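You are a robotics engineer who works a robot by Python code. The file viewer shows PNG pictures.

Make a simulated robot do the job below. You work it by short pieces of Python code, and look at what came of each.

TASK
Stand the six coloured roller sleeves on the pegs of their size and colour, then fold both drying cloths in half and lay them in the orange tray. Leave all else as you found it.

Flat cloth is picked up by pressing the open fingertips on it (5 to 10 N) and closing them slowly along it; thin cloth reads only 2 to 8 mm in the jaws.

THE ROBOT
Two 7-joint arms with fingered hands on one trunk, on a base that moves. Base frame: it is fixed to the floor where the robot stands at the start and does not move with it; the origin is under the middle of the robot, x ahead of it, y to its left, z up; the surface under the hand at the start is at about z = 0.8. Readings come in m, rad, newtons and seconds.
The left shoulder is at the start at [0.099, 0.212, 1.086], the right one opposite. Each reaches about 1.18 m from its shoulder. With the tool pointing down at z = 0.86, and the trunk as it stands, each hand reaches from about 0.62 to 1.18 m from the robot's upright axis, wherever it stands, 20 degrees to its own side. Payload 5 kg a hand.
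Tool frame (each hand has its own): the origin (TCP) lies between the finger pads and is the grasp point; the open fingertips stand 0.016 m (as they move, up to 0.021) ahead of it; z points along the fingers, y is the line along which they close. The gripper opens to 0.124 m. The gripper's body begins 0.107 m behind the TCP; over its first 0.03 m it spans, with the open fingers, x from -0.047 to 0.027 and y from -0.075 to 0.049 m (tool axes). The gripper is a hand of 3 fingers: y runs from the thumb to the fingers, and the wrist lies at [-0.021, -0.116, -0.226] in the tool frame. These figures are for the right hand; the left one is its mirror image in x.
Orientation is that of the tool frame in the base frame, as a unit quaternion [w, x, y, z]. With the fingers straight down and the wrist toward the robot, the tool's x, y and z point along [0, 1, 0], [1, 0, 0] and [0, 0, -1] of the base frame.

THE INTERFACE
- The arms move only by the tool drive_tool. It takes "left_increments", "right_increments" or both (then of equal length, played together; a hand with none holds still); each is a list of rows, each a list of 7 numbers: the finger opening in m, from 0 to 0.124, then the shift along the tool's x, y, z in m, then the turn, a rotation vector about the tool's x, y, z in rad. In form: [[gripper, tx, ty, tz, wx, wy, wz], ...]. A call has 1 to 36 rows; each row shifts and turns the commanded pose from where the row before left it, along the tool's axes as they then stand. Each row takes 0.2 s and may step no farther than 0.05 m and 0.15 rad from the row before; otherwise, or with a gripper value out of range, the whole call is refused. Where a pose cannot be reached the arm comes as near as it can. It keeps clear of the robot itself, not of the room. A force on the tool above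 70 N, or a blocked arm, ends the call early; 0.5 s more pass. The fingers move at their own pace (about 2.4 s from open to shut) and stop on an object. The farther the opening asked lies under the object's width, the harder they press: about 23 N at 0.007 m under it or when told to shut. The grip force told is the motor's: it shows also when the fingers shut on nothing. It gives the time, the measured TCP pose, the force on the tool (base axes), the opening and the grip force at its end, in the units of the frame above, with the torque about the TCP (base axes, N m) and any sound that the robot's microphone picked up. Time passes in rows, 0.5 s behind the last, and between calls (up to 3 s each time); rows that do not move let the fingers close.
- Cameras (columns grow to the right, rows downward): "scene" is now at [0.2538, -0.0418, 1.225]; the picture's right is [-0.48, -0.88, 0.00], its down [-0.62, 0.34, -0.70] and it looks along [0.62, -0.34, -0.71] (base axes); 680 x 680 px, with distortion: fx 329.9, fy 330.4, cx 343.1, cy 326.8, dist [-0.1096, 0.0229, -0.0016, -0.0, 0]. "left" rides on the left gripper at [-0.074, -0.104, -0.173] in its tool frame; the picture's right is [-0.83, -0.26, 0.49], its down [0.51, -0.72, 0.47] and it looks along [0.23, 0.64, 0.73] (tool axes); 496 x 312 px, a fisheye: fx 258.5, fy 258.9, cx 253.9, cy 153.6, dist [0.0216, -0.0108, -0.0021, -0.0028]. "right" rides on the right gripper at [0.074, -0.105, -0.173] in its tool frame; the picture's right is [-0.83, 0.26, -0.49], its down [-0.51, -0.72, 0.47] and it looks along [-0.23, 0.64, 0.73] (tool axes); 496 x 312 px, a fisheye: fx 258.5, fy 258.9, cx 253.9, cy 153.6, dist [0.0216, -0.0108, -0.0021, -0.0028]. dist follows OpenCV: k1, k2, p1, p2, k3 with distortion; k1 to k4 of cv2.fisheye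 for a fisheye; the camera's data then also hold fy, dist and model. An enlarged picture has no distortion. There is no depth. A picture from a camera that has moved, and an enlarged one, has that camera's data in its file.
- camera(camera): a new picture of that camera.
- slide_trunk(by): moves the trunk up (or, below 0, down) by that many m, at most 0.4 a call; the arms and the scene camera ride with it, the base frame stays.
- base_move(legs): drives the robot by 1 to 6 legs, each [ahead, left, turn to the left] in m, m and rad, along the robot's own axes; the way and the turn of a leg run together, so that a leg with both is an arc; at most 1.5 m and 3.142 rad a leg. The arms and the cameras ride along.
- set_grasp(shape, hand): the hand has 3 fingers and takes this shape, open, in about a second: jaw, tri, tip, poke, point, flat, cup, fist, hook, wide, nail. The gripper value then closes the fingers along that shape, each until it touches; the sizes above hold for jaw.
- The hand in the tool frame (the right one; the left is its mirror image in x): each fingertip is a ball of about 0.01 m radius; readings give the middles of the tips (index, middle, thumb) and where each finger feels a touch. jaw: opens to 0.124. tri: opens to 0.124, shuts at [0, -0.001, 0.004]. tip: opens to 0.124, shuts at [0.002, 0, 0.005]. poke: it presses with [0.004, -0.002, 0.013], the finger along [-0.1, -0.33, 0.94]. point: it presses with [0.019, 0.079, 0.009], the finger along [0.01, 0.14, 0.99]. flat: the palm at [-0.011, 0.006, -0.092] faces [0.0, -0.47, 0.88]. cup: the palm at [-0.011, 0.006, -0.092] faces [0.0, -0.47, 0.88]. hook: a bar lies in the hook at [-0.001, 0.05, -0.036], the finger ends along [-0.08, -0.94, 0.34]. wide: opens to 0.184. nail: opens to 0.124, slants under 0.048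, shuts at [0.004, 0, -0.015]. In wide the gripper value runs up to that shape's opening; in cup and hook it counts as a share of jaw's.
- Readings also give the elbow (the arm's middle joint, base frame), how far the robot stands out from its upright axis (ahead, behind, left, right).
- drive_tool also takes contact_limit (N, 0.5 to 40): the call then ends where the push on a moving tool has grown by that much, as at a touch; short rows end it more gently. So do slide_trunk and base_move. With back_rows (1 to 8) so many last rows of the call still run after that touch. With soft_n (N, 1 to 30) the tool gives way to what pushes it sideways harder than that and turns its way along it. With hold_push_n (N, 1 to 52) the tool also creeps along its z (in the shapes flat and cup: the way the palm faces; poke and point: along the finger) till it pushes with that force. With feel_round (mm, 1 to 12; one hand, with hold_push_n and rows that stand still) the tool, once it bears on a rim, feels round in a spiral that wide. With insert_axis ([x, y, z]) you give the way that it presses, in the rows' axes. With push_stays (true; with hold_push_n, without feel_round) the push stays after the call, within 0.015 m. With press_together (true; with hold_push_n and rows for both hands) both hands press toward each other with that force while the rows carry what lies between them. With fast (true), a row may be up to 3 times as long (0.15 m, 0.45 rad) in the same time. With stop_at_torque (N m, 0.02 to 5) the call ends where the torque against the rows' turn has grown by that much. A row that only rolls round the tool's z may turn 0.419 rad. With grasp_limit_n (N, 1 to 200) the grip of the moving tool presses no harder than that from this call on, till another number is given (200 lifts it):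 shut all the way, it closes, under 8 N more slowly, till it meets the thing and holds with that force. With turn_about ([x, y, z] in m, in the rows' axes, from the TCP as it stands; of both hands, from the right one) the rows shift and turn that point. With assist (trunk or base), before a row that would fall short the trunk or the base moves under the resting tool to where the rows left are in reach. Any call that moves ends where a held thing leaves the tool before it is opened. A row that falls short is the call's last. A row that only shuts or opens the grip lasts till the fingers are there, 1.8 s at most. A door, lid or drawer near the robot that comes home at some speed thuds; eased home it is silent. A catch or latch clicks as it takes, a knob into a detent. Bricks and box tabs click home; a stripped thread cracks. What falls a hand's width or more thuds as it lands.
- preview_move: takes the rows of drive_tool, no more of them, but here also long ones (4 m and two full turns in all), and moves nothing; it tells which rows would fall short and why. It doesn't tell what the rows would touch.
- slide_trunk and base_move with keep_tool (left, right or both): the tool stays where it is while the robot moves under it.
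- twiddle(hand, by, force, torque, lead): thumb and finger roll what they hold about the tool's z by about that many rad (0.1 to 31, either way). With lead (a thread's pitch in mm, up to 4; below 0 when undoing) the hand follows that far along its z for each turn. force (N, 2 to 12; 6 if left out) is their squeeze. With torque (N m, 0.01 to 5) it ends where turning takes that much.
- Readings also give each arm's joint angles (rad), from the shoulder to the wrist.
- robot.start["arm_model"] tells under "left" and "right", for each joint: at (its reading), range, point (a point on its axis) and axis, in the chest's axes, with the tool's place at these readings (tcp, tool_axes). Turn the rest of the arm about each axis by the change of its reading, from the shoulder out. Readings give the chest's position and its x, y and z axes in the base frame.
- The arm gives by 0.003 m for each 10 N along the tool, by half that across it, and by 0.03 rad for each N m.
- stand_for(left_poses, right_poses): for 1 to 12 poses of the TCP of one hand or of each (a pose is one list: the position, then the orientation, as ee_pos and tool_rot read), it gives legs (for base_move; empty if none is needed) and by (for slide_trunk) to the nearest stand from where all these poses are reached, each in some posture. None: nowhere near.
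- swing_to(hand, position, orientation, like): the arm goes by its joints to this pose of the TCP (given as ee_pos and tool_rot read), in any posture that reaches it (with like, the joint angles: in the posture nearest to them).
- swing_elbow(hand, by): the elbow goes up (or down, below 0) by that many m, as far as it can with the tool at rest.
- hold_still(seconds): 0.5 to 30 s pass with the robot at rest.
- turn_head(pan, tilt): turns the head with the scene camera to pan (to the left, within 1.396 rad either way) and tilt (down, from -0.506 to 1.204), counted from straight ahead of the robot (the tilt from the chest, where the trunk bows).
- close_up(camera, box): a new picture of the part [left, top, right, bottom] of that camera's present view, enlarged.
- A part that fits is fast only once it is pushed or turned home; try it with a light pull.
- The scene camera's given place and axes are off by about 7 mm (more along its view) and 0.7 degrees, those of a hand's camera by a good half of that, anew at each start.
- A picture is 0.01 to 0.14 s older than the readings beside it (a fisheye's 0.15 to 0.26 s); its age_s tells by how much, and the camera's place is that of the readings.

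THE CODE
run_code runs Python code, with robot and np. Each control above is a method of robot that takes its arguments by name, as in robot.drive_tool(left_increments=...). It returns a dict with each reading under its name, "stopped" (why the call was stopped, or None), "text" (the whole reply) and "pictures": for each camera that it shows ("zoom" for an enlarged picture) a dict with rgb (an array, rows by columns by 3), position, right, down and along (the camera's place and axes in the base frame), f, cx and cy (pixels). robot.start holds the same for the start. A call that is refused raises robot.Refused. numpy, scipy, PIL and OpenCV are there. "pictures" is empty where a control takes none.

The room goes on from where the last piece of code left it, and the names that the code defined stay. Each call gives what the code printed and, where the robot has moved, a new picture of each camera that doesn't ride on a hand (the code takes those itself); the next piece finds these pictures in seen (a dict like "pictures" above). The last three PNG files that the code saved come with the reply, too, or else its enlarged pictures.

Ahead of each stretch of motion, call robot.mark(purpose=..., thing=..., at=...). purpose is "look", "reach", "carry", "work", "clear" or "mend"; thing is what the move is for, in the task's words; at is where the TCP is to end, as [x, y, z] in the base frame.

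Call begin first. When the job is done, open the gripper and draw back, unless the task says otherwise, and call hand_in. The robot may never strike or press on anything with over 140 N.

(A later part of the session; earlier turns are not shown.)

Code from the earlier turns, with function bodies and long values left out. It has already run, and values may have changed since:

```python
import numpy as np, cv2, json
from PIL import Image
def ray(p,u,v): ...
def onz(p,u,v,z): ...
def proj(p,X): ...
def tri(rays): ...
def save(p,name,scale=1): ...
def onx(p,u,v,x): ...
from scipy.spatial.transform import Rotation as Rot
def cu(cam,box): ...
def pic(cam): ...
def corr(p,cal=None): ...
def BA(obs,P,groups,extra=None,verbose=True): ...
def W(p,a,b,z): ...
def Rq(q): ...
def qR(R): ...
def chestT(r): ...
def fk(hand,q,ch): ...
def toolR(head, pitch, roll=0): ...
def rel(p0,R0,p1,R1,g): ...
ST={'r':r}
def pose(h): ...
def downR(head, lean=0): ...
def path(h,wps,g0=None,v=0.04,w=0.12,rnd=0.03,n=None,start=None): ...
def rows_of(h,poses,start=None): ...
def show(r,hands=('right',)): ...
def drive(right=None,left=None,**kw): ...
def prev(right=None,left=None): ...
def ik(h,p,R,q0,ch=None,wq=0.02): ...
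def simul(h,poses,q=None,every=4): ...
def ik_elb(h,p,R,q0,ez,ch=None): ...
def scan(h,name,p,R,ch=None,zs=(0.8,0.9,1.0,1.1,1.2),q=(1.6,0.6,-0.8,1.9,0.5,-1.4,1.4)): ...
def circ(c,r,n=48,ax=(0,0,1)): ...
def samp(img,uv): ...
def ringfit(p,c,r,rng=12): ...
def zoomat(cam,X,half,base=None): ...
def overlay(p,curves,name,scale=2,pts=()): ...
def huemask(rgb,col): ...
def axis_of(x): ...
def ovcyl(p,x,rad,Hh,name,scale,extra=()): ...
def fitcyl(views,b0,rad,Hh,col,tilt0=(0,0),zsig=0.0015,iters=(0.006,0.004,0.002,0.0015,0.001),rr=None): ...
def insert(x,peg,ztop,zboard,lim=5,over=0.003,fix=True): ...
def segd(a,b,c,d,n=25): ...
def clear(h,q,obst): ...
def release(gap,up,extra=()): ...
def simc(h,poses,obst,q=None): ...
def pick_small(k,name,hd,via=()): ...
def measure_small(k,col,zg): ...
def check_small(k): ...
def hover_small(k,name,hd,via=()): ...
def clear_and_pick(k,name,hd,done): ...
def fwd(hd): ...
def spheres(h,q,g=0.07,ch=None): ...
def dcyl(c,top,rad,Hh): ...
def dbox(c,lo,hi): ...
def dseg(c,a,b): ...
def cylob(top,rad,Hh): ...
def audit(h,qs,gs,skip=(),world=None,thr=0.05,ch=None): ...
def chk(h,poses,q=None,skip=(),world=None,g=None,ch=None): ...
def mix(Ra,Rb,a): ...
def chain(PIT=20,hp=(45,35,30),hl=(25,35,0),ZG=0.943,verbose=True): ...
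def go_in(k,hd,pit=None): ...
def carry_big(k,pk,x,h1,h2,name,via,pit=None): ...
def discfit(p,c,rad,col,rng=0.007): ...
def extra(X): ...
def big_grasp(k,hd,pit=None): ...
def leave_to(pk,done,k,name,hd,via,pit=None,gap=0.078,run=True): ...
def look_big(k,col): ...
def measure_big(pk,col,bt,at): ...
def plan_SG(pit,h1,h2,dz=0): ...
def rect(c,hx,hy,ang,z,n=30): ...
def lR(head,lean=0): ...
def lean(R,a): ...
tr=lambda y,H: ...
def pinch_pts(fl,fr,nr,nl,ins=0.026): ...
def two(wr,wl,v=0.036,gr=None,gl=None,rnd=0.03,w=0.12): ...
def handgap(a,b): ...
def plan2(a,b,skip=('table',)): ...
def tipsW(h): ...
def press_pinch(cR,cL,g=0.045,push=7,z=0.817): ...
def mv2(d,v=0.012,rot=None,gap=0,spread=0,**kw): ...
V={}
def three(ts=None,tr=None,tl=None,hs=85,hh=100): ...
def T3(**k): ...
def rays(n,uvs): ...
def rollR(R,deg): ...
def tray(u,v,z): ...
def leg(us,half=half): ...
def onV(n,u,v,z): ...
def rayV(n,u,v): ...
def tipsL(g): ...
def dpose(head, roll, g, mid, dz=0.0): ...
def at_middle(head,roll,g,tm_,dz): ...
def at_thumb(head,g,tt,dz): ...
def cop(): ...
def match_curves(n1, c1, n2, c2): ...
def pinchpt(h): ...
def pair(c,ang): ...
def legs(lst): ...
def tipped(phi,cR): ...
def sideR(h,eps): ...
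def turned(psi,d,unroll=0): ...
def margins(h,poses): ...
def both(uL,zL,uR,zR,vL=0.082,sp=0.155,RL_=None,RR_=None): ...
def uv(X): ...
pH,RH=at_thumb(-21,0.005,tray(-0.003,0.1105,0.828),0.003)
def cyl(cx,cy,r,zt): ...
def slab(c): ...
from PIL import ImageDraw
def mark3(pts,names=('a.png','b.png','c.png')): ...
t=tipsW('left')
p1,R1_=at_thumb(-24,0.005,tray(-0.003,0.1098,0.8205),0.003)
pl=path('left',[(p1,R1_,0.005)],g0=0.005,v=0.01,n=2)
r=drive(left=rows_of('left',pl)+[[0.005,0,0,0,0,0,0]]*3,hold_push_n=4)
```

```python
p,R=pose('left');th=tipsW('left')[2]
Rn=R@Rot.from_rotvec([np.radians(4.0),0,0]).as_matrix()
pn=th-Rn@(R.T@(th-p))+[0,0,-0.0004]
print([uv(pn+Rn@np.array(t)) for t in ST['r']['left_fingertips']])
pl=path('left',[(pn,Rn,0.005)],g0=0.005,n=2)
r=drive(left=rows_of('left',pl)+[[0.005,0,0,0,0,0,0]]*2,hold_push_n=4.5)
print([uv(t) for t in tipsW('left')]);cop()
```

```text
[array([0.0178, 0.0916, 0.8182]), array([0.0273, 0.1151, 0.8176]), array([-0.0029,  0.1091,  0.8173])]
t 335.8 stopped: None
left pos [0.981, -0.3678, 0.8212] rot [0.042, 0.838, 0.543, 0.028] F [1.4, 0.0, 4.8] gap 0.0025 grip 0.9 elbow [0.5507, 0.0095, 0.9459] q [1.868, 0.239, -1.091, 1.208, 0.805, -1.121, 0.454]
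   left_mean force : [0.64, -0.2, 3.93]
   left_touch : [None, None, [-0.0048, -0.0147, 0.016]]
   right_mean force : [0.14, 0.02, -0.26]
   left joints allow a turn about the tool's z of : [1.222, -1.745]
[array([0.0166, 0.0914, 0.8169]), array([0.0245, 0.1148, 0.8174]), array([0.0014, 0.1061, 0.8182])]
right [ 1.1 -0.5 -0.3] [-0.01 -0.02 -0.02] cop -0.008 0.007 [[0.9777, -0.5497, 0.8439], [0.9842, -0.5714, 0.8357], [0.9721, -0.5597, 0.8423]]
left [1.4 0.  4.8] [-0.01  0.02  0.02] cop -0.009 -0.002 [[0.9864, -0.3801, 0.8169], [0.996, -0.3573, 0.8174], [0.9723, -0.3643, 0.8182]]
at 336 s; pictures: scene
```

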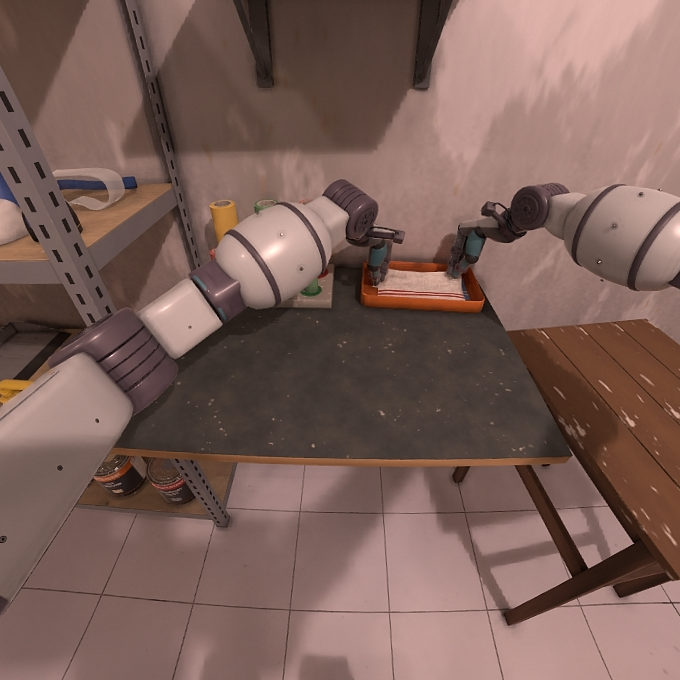

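```python
three(tray(0,0.10,0.812),tray(0.005,0.10,0.81),tray(0.0,0.095,0.81),hs=35,hh=40)
print(ST['r']['left_fingertips'])
t=tipsW('left')
mark3([(t[0],'lime'),(t[1],'lime'),(t[2],'lime'),([*t[2][:2],0.803],'blue'),([*t[0][:2],0.803],'blue')])
```

```text
[[-0.009, 0.0095, 0.0053], [0.0157, 0.009, 0.0048], [-0.0004, -0.0096, 0.002]]
at 336 s; pictures: a.png, b.png, c.png
```

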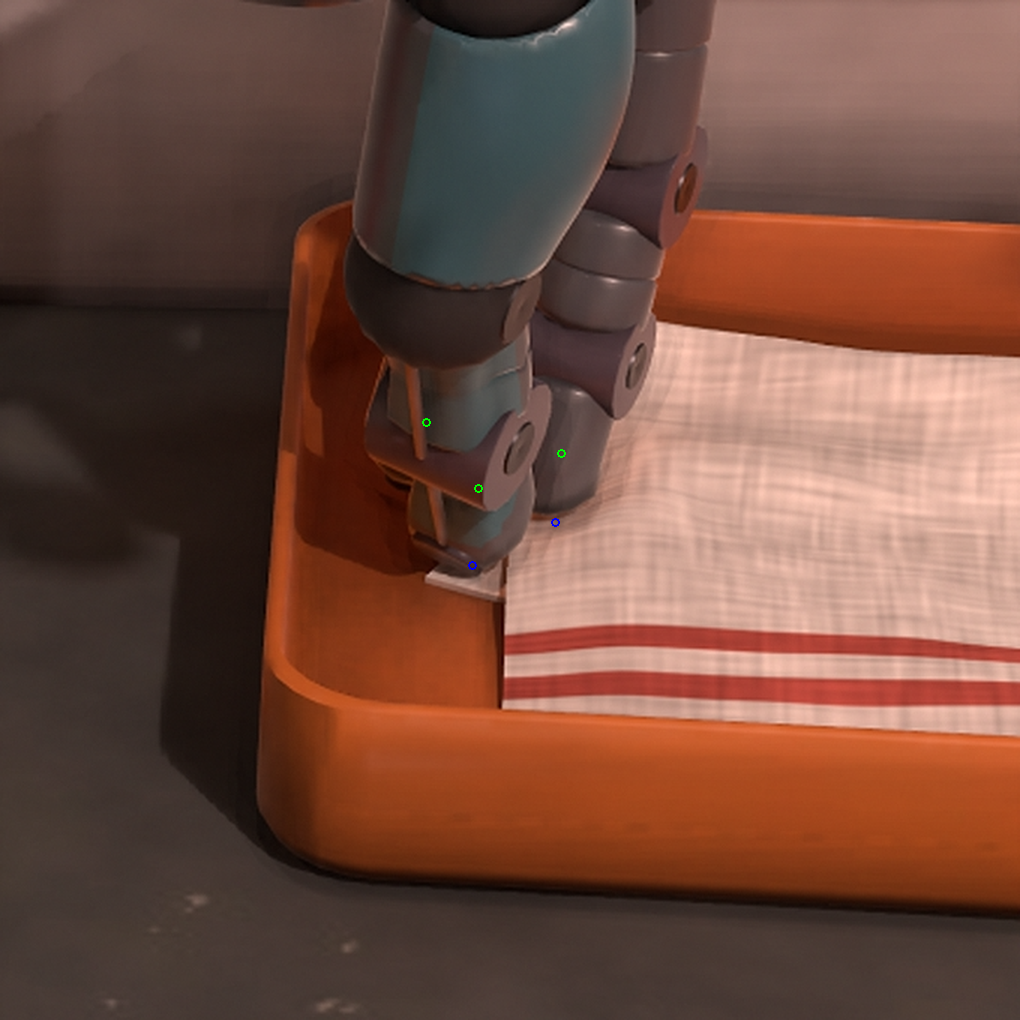

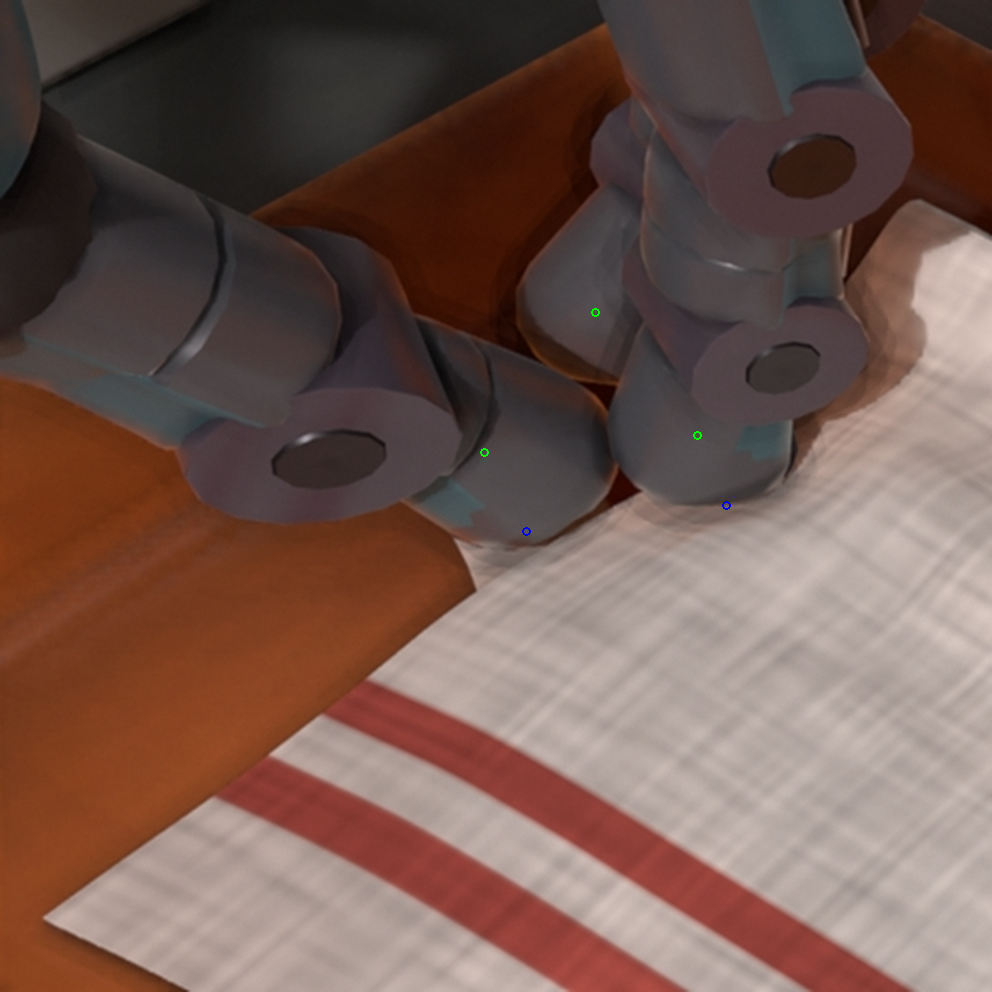

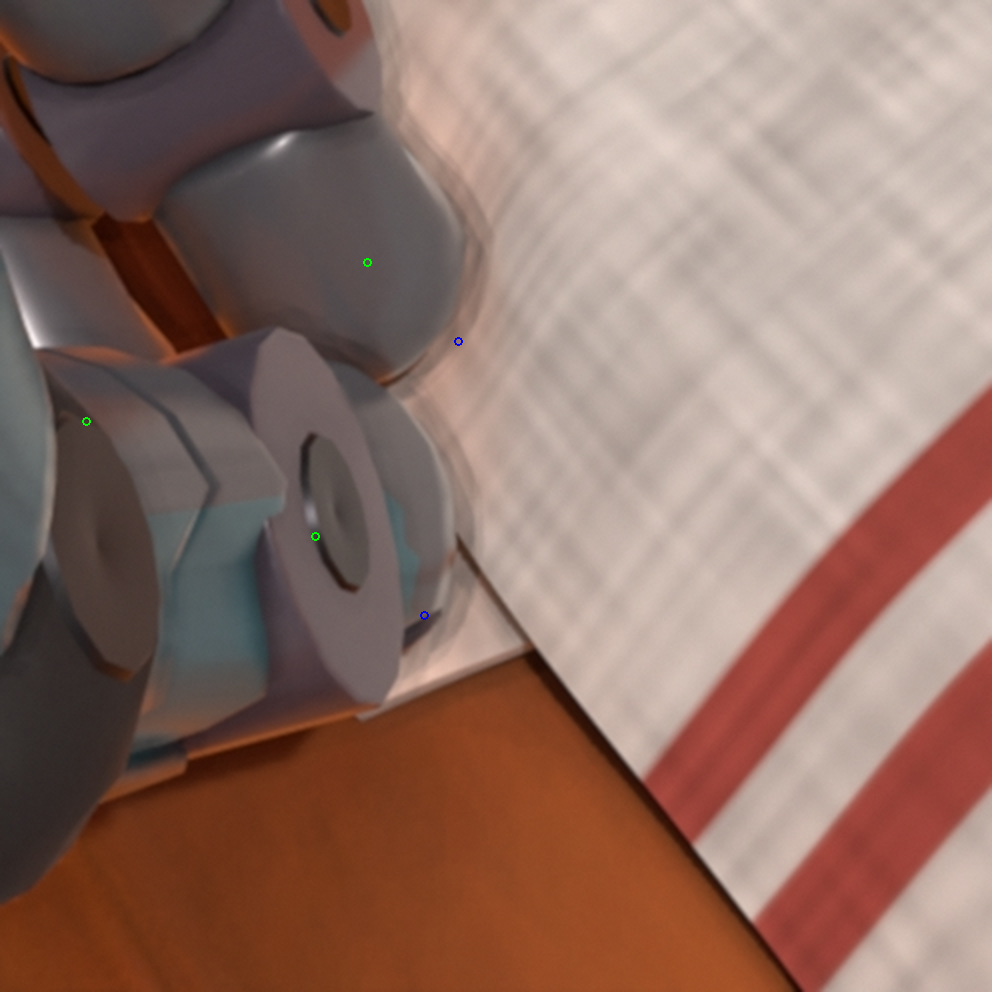

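```python
def spread(th1,d1,dz1,n,lag=0.011,dzz=0.0,g0=None):
    t=tipsW('left');th0=uv(t[2])[:2];d0=uv(t[0])[:2]-th0
    p0,R0p=pose('left')
    def model(th,d,dz,z):
        y=np.sqrt(d@d-0.0092**2);g=y-0.021
        head=np.degrees(np.arctan2(d[1],d[0])+np.arctan2(0.0092,y))-4.3
        p,R=at_thumb(head,g,tray(th[0],th[1],z),dz);return p,R,g
    y0=np.sqrt(d0@d0-0.0092**2);tl=tipsL(y0-0.021);dz0=(R0p@(tl[0]-tl[2]))[2];z0=(p0+R0p@tl[2])[2]
    pm,Rm,gm=model(th0,d0,dz0,z0)
    print('start model err',np.round(pm-p0,4),np.degrees(Rot.from_matrix(Rm.T@R0p).as_rotvec()).round(1),'dz0',round(dz0,4),'z0',round(z0,4))
    out=[];gs=[]
    for k in range(1,n+1):
        s=k/n;p,R,g=model(th0+s*(np.array(th1)-th0),d0+s*(np.array(d1)-d0),dz0+min(1,2*s)*(dz1-dz0),z0+min(1,2*s)*dzz)
        out.append((p+(p0-pm),R,g));gs.append(g+lag*(min(1,k/2) if g0 is None else 1))
    gs=[g0 or 0.005]+gs;out.append(out[-1])
    return [(p,R,max(g,0.005)) for (p,R,_),g in zip(out,gs)]
pl=spread((-0.010,0.1062),(0.044,-0.0128),-0.0005,6)
for p,R,g in pl: print(uv(p),round(np.degrees(np.arctan2(R[1,1],R[0,1])),1),round(np.degrees(np.arcsin(R[2,1])),1),round(g,4))
print(np.round(rows_of('left',pl),4))
```

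```text
start model err [-0.0004 -0.0004 -0.    ] [-0.  -0.1  1.6] dz0 0.0006 z0 0.8166
[0.0106 0.1035 0.821 ] -18.1 3.9 0.005
[0.011  0.1037 0.8208] -15.0 2.5 0.0074
[0.0114 0.1038 0.8207] -12.8 1.5 0.017
[0.0118 0.104  0.8207] -11.2 1.3 0.0213
[0.0122 0.1042 0.8207] -9.9 1.1 0.0258
[0.0126 0.1044 0.8207] -8.9 1.0 0.0303
[0.0126 0.1044 0.8207] -8.9 1.0 0.0349
[[ 0.005   0.0003  0.0002  0.0002  0.0336  0.0075 -0.1048]
 [ 0.0074  0.0003  0.0003  0.0002  0.0241  0.003  -0.0533]
 [ 0.017   0.0003  0.0004  0.0002  0.0178  0.0013 -0.0383]
 [ 0.0213  0.0002  0.0004  0.      0.0032  0.0007 -0.0286]
 [ 0.0258  0.0002  0.0004  0.      0.0025  0.0005 -0.0221]
 [ 0.0303  0.0002  0.0004  0.      0.002   0.0003 -0.0175]
 [ 0.0349  0.      0.      0.      0.      0.      0.    ]]
at 336 s; pictures: none, as the robot has not moved
```

```python
robot.mark(purpose='work',thing='white drying cloth',at=[float(x) for x in pl[-1][0]])
r=drive(left=rows_of('left',pl))
print([uv(t) for t in tipsW('left')]);cop()
three(tray(0,0.08,0.815),tray(0,0.09,0.815),tray(-0.01,0.085,0.815),hs=55,hh=65)
```

```text
t 338.1 stopped: None
left pos [0.9847, -0.3659, 0.8205] rot [0.009, 0.762, 0.648, 0.005] F [0.6, 0.1, 4.0] gap 0.0359 grip 12.9 elbow [0.5619, -0.0229, 0.955] q [1.894, 0.175, -1.1, 1.147, 0.693, -1.281, 0.703]
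   left joints allow a turn about the tool's z of : [1.396, -1.396]
[array([0.0465, 0.0945, 0.8163]), array([0.041 , 0.1197, 0.8158]), array([-0.0077,  0.1077,  0.817 ])]
right [ 0.1 -0.6 -0.3] [-0.01 -0.02  0.01] cop -0.061 0.001 [[0.9777, -0.5496, 0.844], [0.9842, -0.5713, 0.8358], [0.9721, -0.5596, 0.8424]]
left [0.6 0.1 4. ] [-0.07 -0.16  0.  ] cop 0.038 -0.018 [[1.0165, -0.3793, 0.8163], [1.0128, -0.3537, 0.8158], [0.9634, -0.362, 0.817]]
at 338 s; pictures: scene, a.png, b.png, c.png
```

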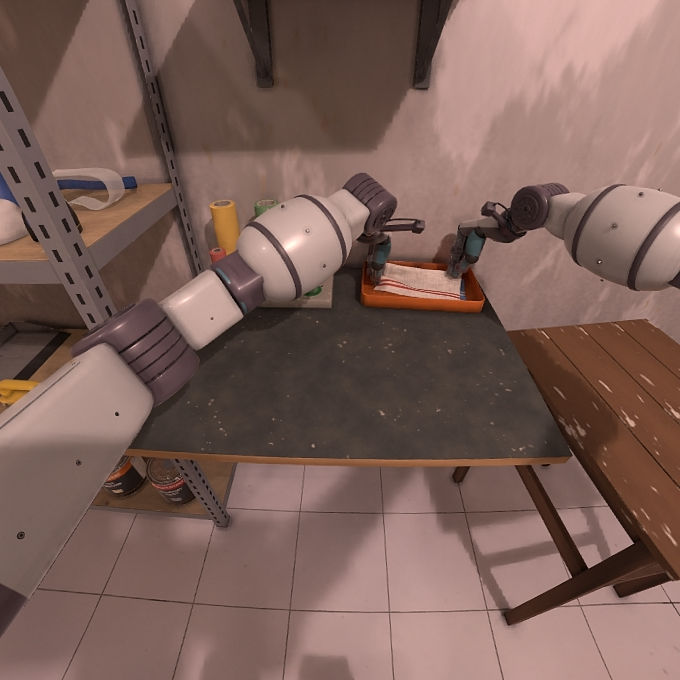

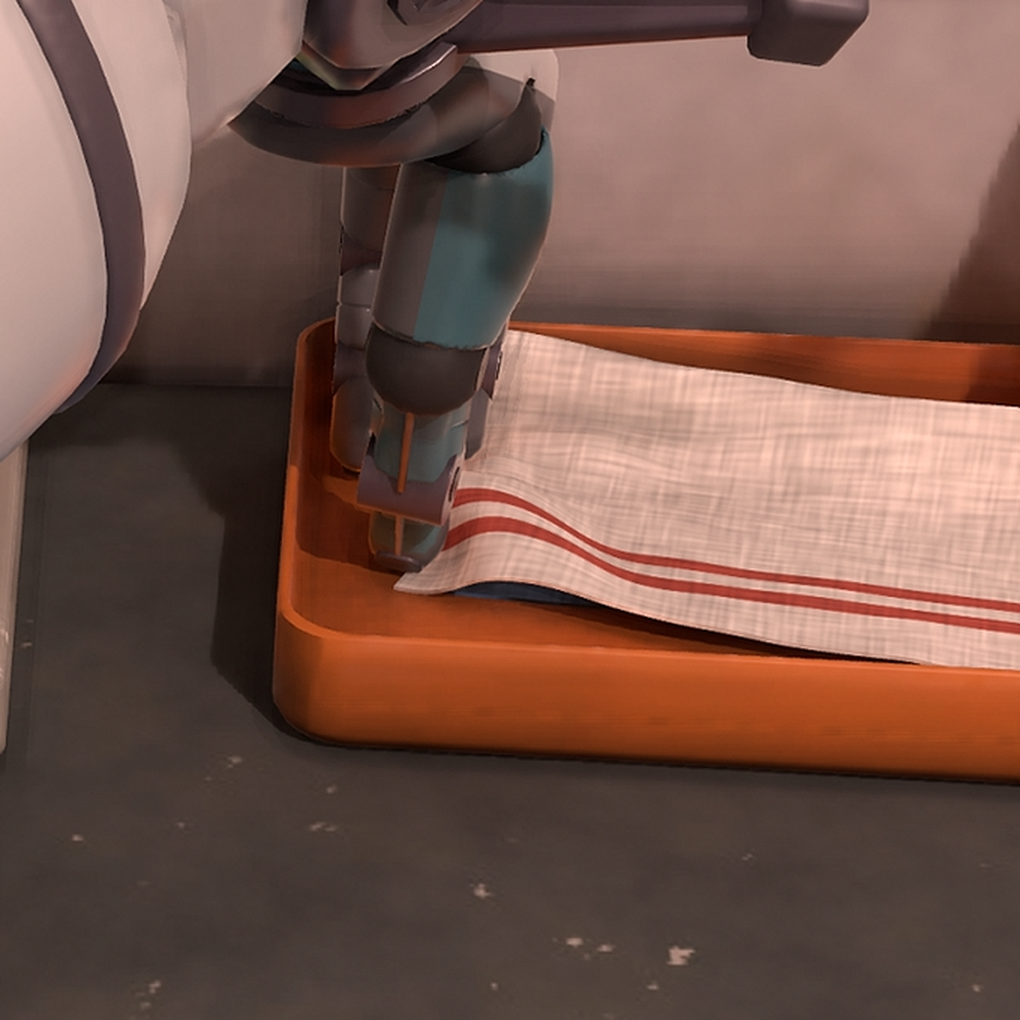

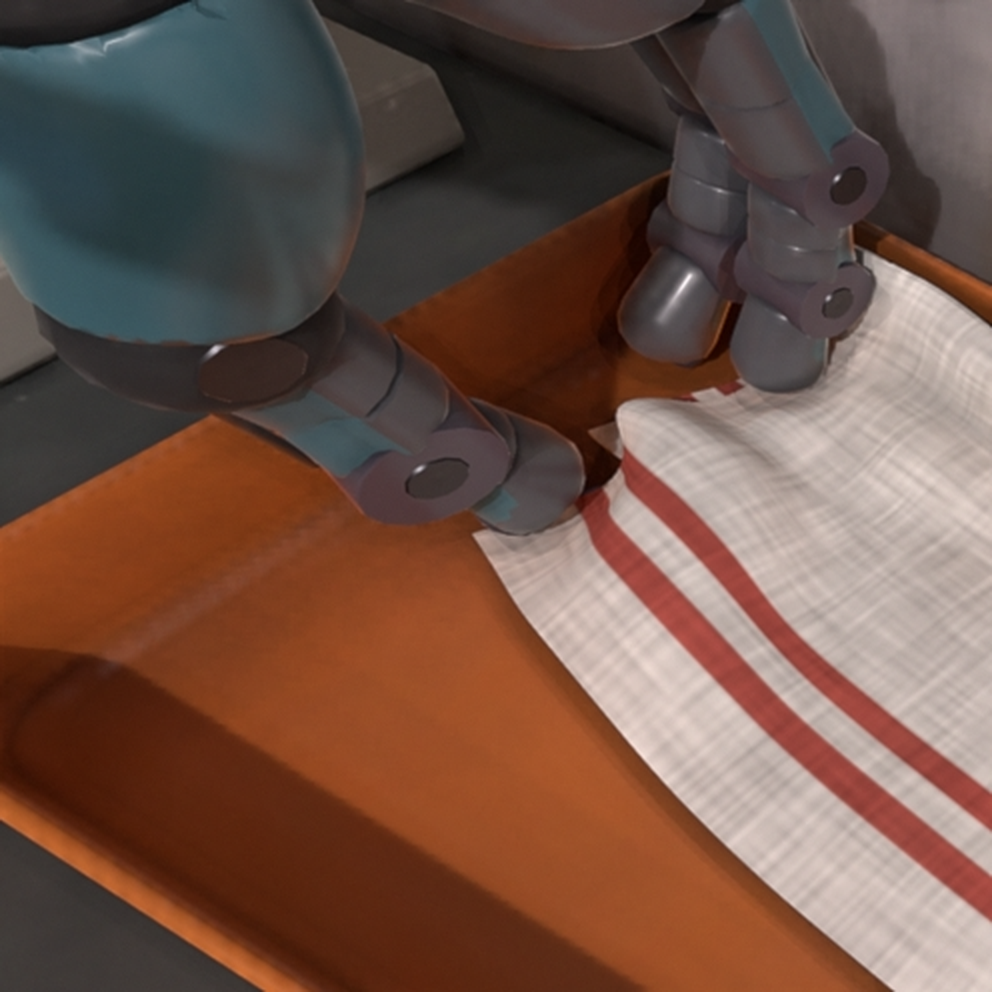

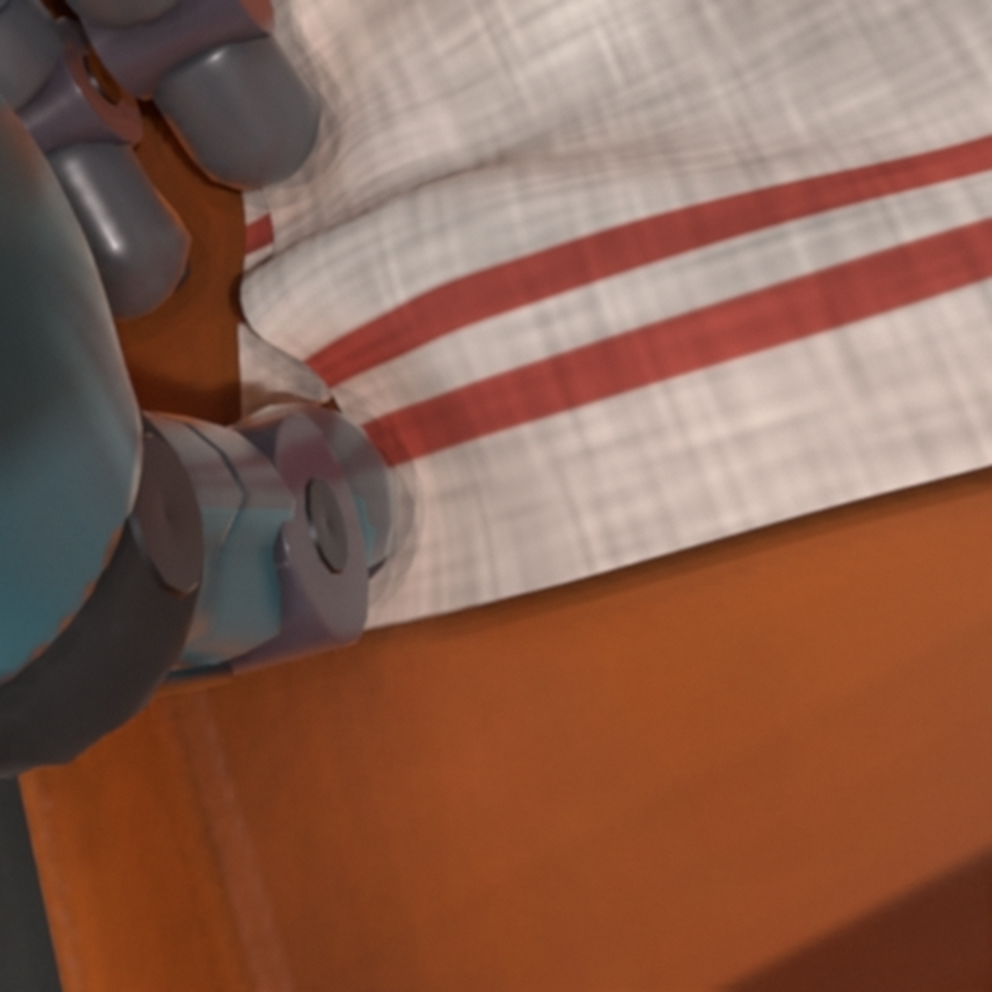

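```python
for k,a in dict(TL=dict(s=(394,587),r=(472,533)),bul=dict(r=(620,410),l=(241,290)),st1=dict(r=(623,452),l=(303,361)),Bst=dict(r=(690,398),l=(246,254))).items():
    X,e=T3(**a);print(k,uv(X),e)
print('BL',uv(onV('r',588,431,0.804)),uv(onV('l',240,420,0.804)))
for z in (0.825,0.83,0.835,0.84): print(z,uv(onV('s',515,332,z)),uv(onV('r',862,250,z)))
print('blue',uv(onV('s',455,595,0.804)),uv(onV('s',600,604,0.804)))
print(ST['r']['text'])
three(tray(0,-0.0,0.815),tray(0.02,0.09,0.815),tray(0.0,0.0,0.815),hs=80,hh=110)
```

```text
TL [-0.0168  0.1108  0.8029] [1.1 1.1]
bul [0.0142 0.0986 0.8256] [2.4 2.4]
st1 [0.0115 0.1002 0.8118] [1.1 1.1]
Bst [0.0304 0.1023 0.8108] [1.1 1.1]
BL [0.0142 0.1156 0.804 ] [0.0154 0.1143 0.804 ]
0.825 [0.0871 0.0764 0.825 ] [0.0775 0.0951 0.825 ]
0.83 [0.0775 0.0771 0.83  ] [0.0736 0.0908 0.83  ]
0.835 [0.0679 0.0779 0.835 ] [0.0697 0.0865 0.835 ]
0.84 [0.0583 0.0787 0.84  ] [0.0657 0.0822 0.84  ]
blue [-0.0228  0.094   0.804 ] [-0.024   0.0556  0.804 ]
clock: 338.1
left_ee_pos: [0.9847, -0.3659, 0.8205]
left_tool_rot: [0.009, 0.762, 0.648, 0.005]
left_wrist_force: [0.6, 0.1, 4.0]
left_ft_torque: [-0.07, -0.16, 0.0]
left_finger_gap: 0.0359
left_finger_force: 12.9
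left_shape: jaw
left_fingertips: [[-0.0081, 0.0334, 0.0049], [0.0166, 0.0257, 0.0052], [0.0004, -0.0217, 0.0031]]
left_joint angles: [1.894, 0.175, -1.1, 1.147, 0.693, -1.281, 0.703]
left_elbow: [0.5619, -0.0229, 0.955]
right_ee_pos: [0.9832, -0.5584, 0.8436]
right_tool_rot: [-0.096, 0.67, 0.728, 0.113]
right_wrist_force: [0.1, -0.6, -0.3]
right_ft_torque: [-0.01, -0.02, 0.01]
right_finger_gap: 0.0
right_finger_force: 23.3
right_shape: jaw
right_fingertips: [[0.009, -0.0048, 0.0021], [-0.0147, -0.0003, 0.0037], [-0.0006, -0.0112, 0.0007]]
right_joint angles: [2.159, 0.798, -1.581, 1.25, 1.541, -0.789, 0.471]
right_elbow: [0.454, -0.8131, 1.0703]
left joints allow a turn about the tool's z of: [1.396, -1.396]
trunk travel left (down, up): [-0.275, 0.289]
robot x, y, heading: [-0.0008, -0.2815, -0.006]
stands out: [1.061, 0.298, 0.359, 0.606]
chest position: [0.0814, -0.2814, 1.0991]
chest axes: [[0.8076, -0.0044, -0.5898], [0.0054, 1.0, -0.0001], [0.5898, -0.0031, 0.8076]]
head pan, tilt: [0.0, 0.682]
at 339 s; pictures: a.png, b.png, c.png
```

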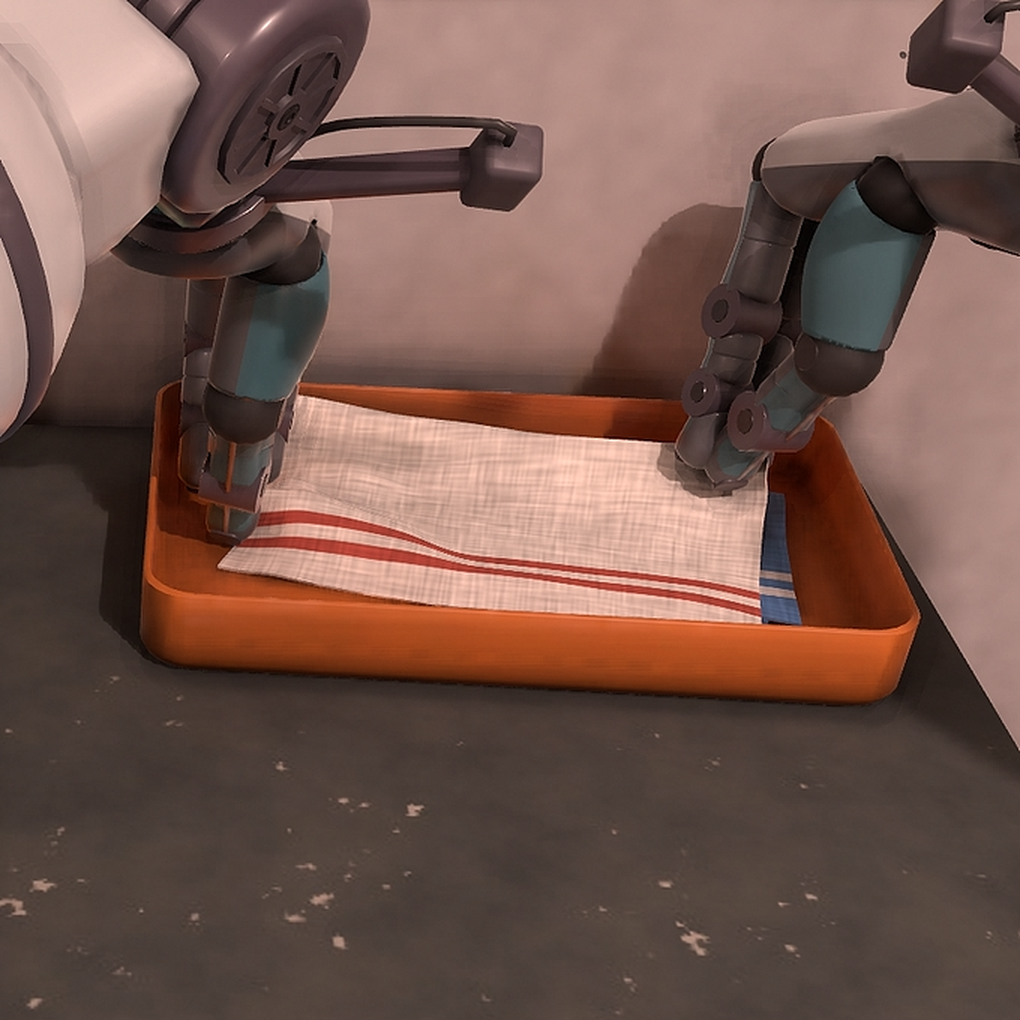

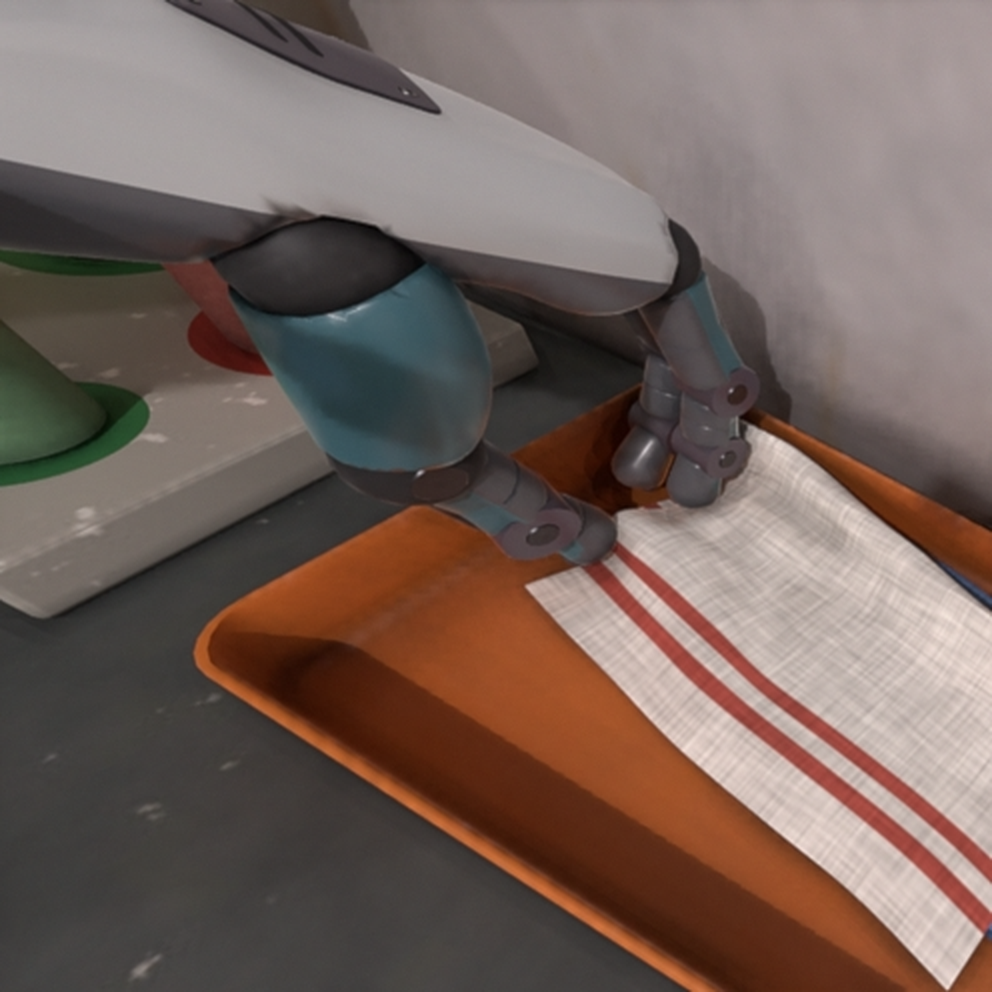

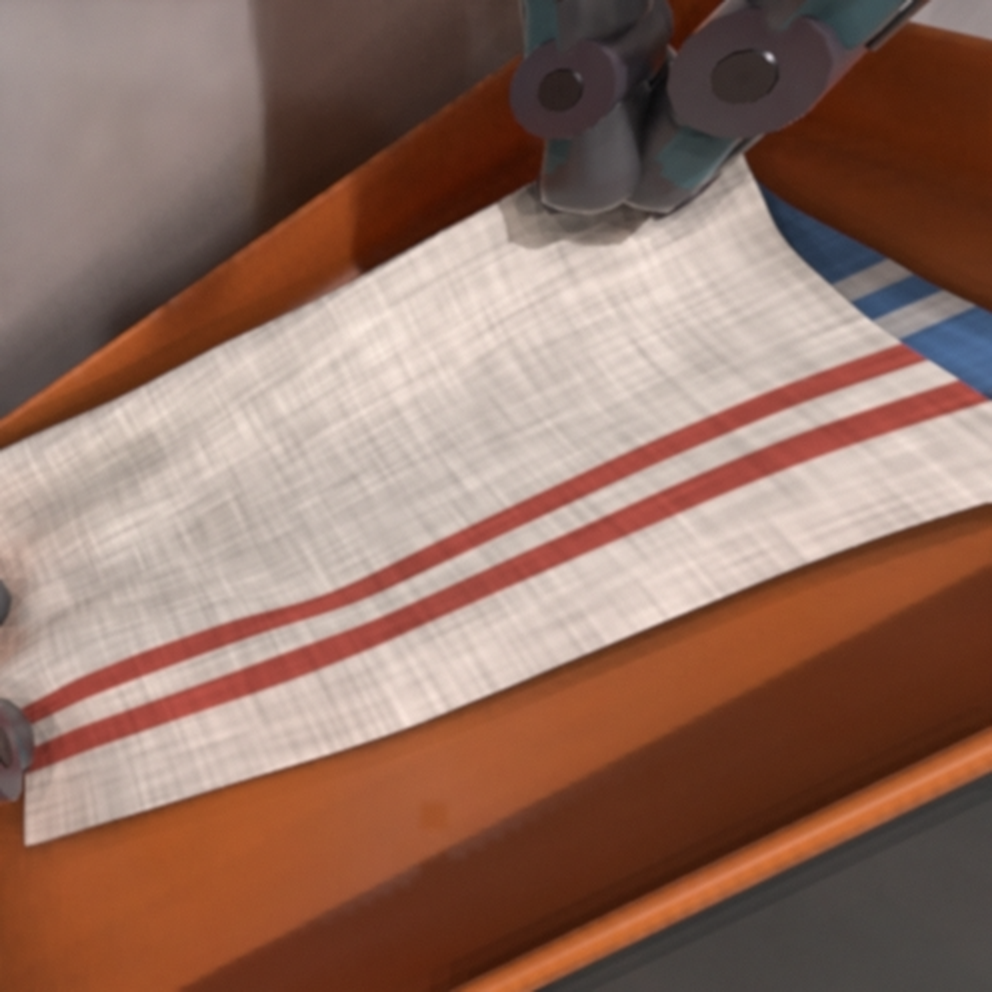

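```python
three(tray(0.01,0.08,0.815),tray(0.02,0.095,0.815),tray(0.01,0.085,0.815),hs=45,hh=55)
```

```text
at 339 s; pictures: a.png, b.png, c.png
```

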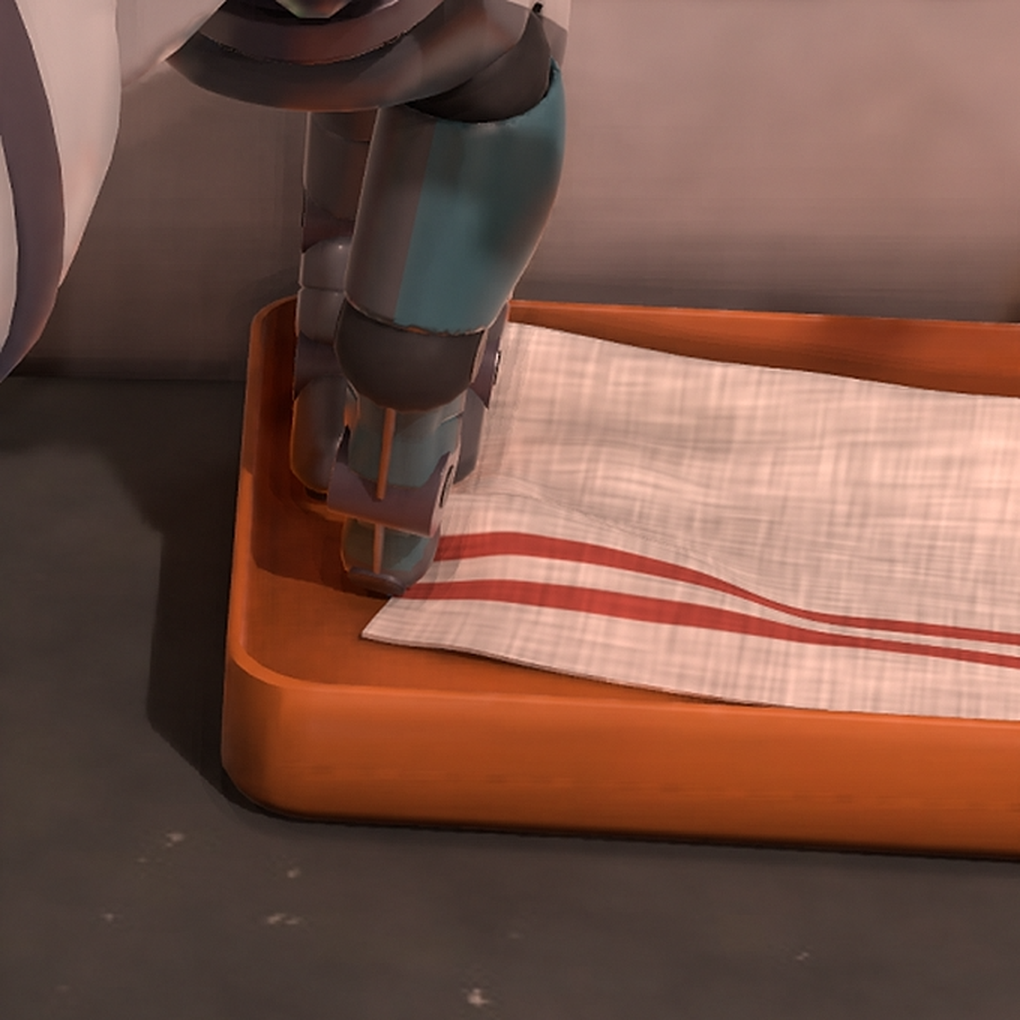

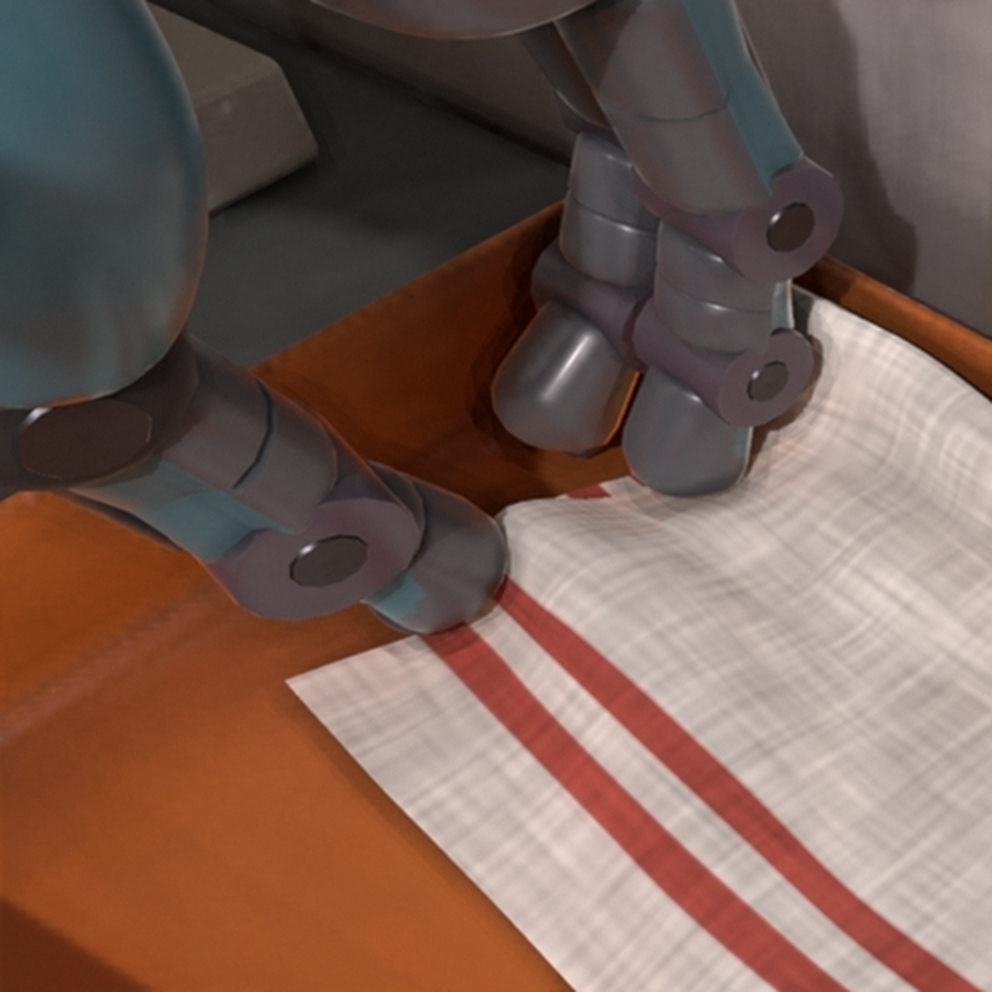

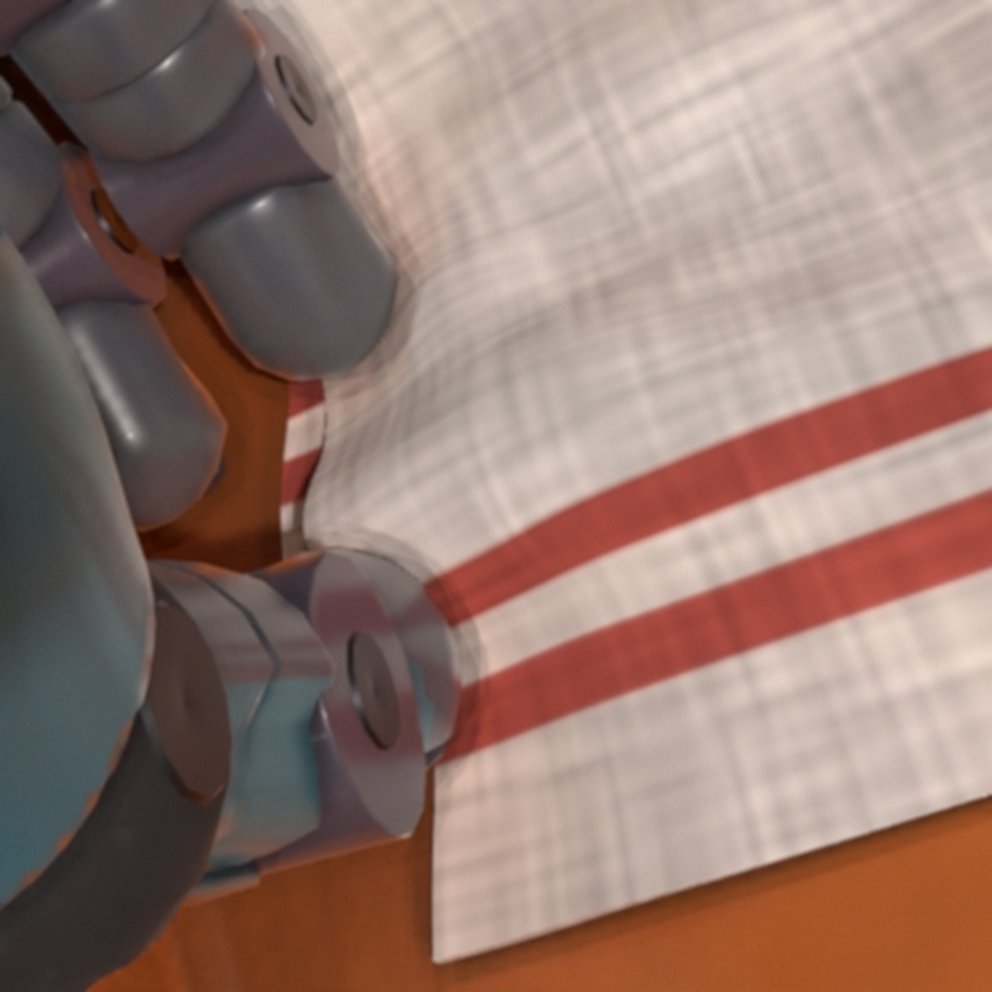

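```python
for k,a in dict(TL=dict(s=(361,634),r=(287,682),l=(434,963)),Tst_near=dict(r=(420,638),l=(440,762)),Bst_far=dict(r=(598,485),l=(284,463))).items():
    X,e=T3(**a);print(k,uv(X),e)
for z in (0.804,0.808): print(z,'Bst near',uv(onV('l',282,504,z)),uv(onV('r',560,495,z)),'st2 near',uv(onV('l',288,417,z)),'top edge',uv(onV('l',325,400,z)),uv(onV('l',305,520,z)))
for z in (0.825,0.83,0.835,0.84): print(z,uv(onV('s',510,321,z)),uv(onV('r',795,287,z)))
r=robot.hold_still(seconds=0.5) if False else None
print([uv(t) for t in tipsW('left')])
```

```text
TL [-0.0235  0.112   0.8041] [0.1 0.5 0.5]
Tst_near [-0.0081  0.1036  0.8053] [0.6 0.6]
Bst_far [0.0302 0.1074 0.8052] [0.4 0.4]
0.804 Bst near [0.0272 0.1099 0.804 ] [0.0253 0.1111 0.804 ] st2 near [0.0362 0.1057 0.804 ] top edge [0.0354 0.1011 0.804 ] [0.024  0.1081 0.804 ]
0.808 Bst near [0.0245 0.1084 0.808 ] [0.0233 0.1077 0.808 ] st2 near [0.0333 0.1043 0.808 ] top edge [0.0325 0.0998 0.808 ] [0.0214 0.1067 0.808 ]
0.825 [0.0832 0.0784 0.825 ] [0.0745 0.1008 0.825 ]
0.83 [0.0737 0.0791 0.83  ] [0.0706 0.0964 0.83  ]
0.835 [0.0641 0.0799 0.835 ] [0.0668 0.092  0.835 ]
0.84 [0.0545 0.0806 0.84  ] [0.0629 0.0876 0.84  ]
[array([0.0465, 0.0945, 0.8163]), array([0.041 , 0.1197, 0.8158]), array([-0.0077,  0.1077,  0.817 ])]
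at 339 s; pictures: none, as the robot has not moved
```

```python
p,R=pose('left')
pH,RH=at_thumb(-22,0.012,tray(0.012,0.114,0.834),0.002)
print(pH,[uv(pH+RH@t) for t in tipsL(0.012)])
pl=[(p+[0,0,0.007],R,0.0349),(p+[0.001,0,0.016],R,0.0349)]+path('left',[(pH,RH,0.012)],start=(p+[0.001,0,0.016],R),g0=0.0349,n=3)
gs=[0.0349,0.0349,0.027,0.019,0.012]
pl=[(a,b,g) for (a,b,_),g in zip(pl,gs)]+[(pH,RH,0.012)]
chk('left',pl)
robot.mark(purpose='mend',thing='white drying cloth',at=[float(x) for x in pH])
r=drive(left=rows_of('left',pl))
print([uv(t) for t in tipsW('left')]);cop()
```

```text
[ 0.9982 -0.3636  0.8393] [array([0.0406, 0.0952, 0.836 ]), array([0.0478, 0.119 , 0.8356]), array([0.012, 0.114, 0.834])]
  near: {'table': (0.006, 'tip', 0), 'wall': (0.016, 'mcp', 6)} | joint margin 0.57 j2 | max step 0.11 | q [ 1.89  0.21 -1.07  1.15  0.8  -1.14  0.45] elb [ 0.56 -0.    0.96]
t 340.8 stopped: None
left pos [0.9975, -0.3641, 0.8359] rot [0.038, 0.827, 0.56, 0.029] F [-0.2, 0.5, -0.1] gap 0.014 grip 0.1 elbow [0.5578, -0.0011, 0.9589] q [1.899, 0.215, -1.08, 1.152, 0.796, -1.141, 0.463]
   left joints allow a turn about the tool's z of : [1.222, -1.745]
[array([0.0393, 0.0953, 0.8323]), array([0.0465, 0.1192, 0.8336]), array([0.0112, 0.1124, 0.8312])]
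right [-0.7  0.8 -0.2] [0.02 0.   0.  ] cop -0.056 -0.036 [[0.9781, -0.5497, 0.8436], [0.9846, -0.5714, 0.8354], [0.9725, -0.5597, 0.842]]
left [-0.2  0.5 -0.1] [0.01 0.   0.  ] cop -0.032 -0.02 [[1.0093, -0.378, 0.8323], [1.0183, -0.3546, 0.8336], [0.9826, -0.3588, 0.8312]]
at 341 s; pictures: scene
```

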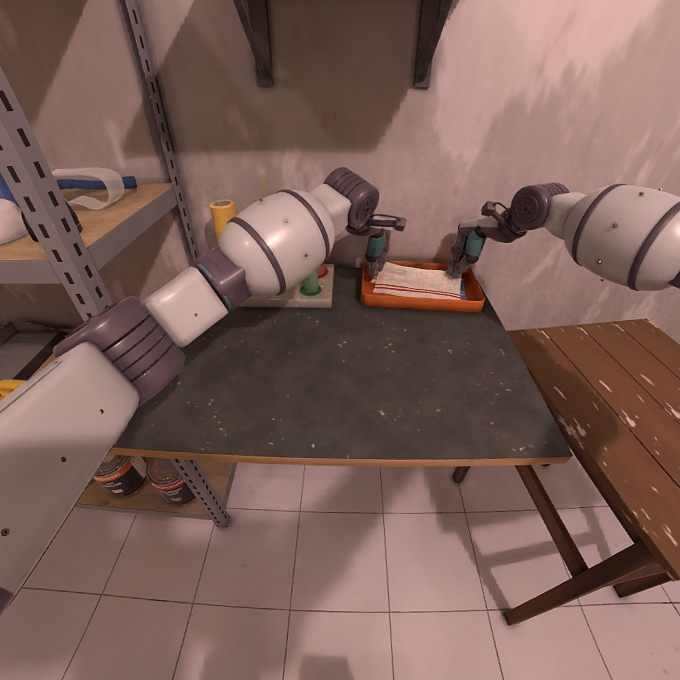

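```python
three(tray(0.01,0.08,0.815),tray(0.02,0.095,0.815),tray(0.01,0.085,0.815),hs=45,hh=55)
t=tipsW('left')
mark3([(t[0],'lime'),(t[1],'lime'),(t[2],'lime'),([*t[2][:2],0.804],'blue'),([*t[0][:2],0.807],'blue')])
```

```text
at 341 s; pictures: a.png, b.png, c.png
```

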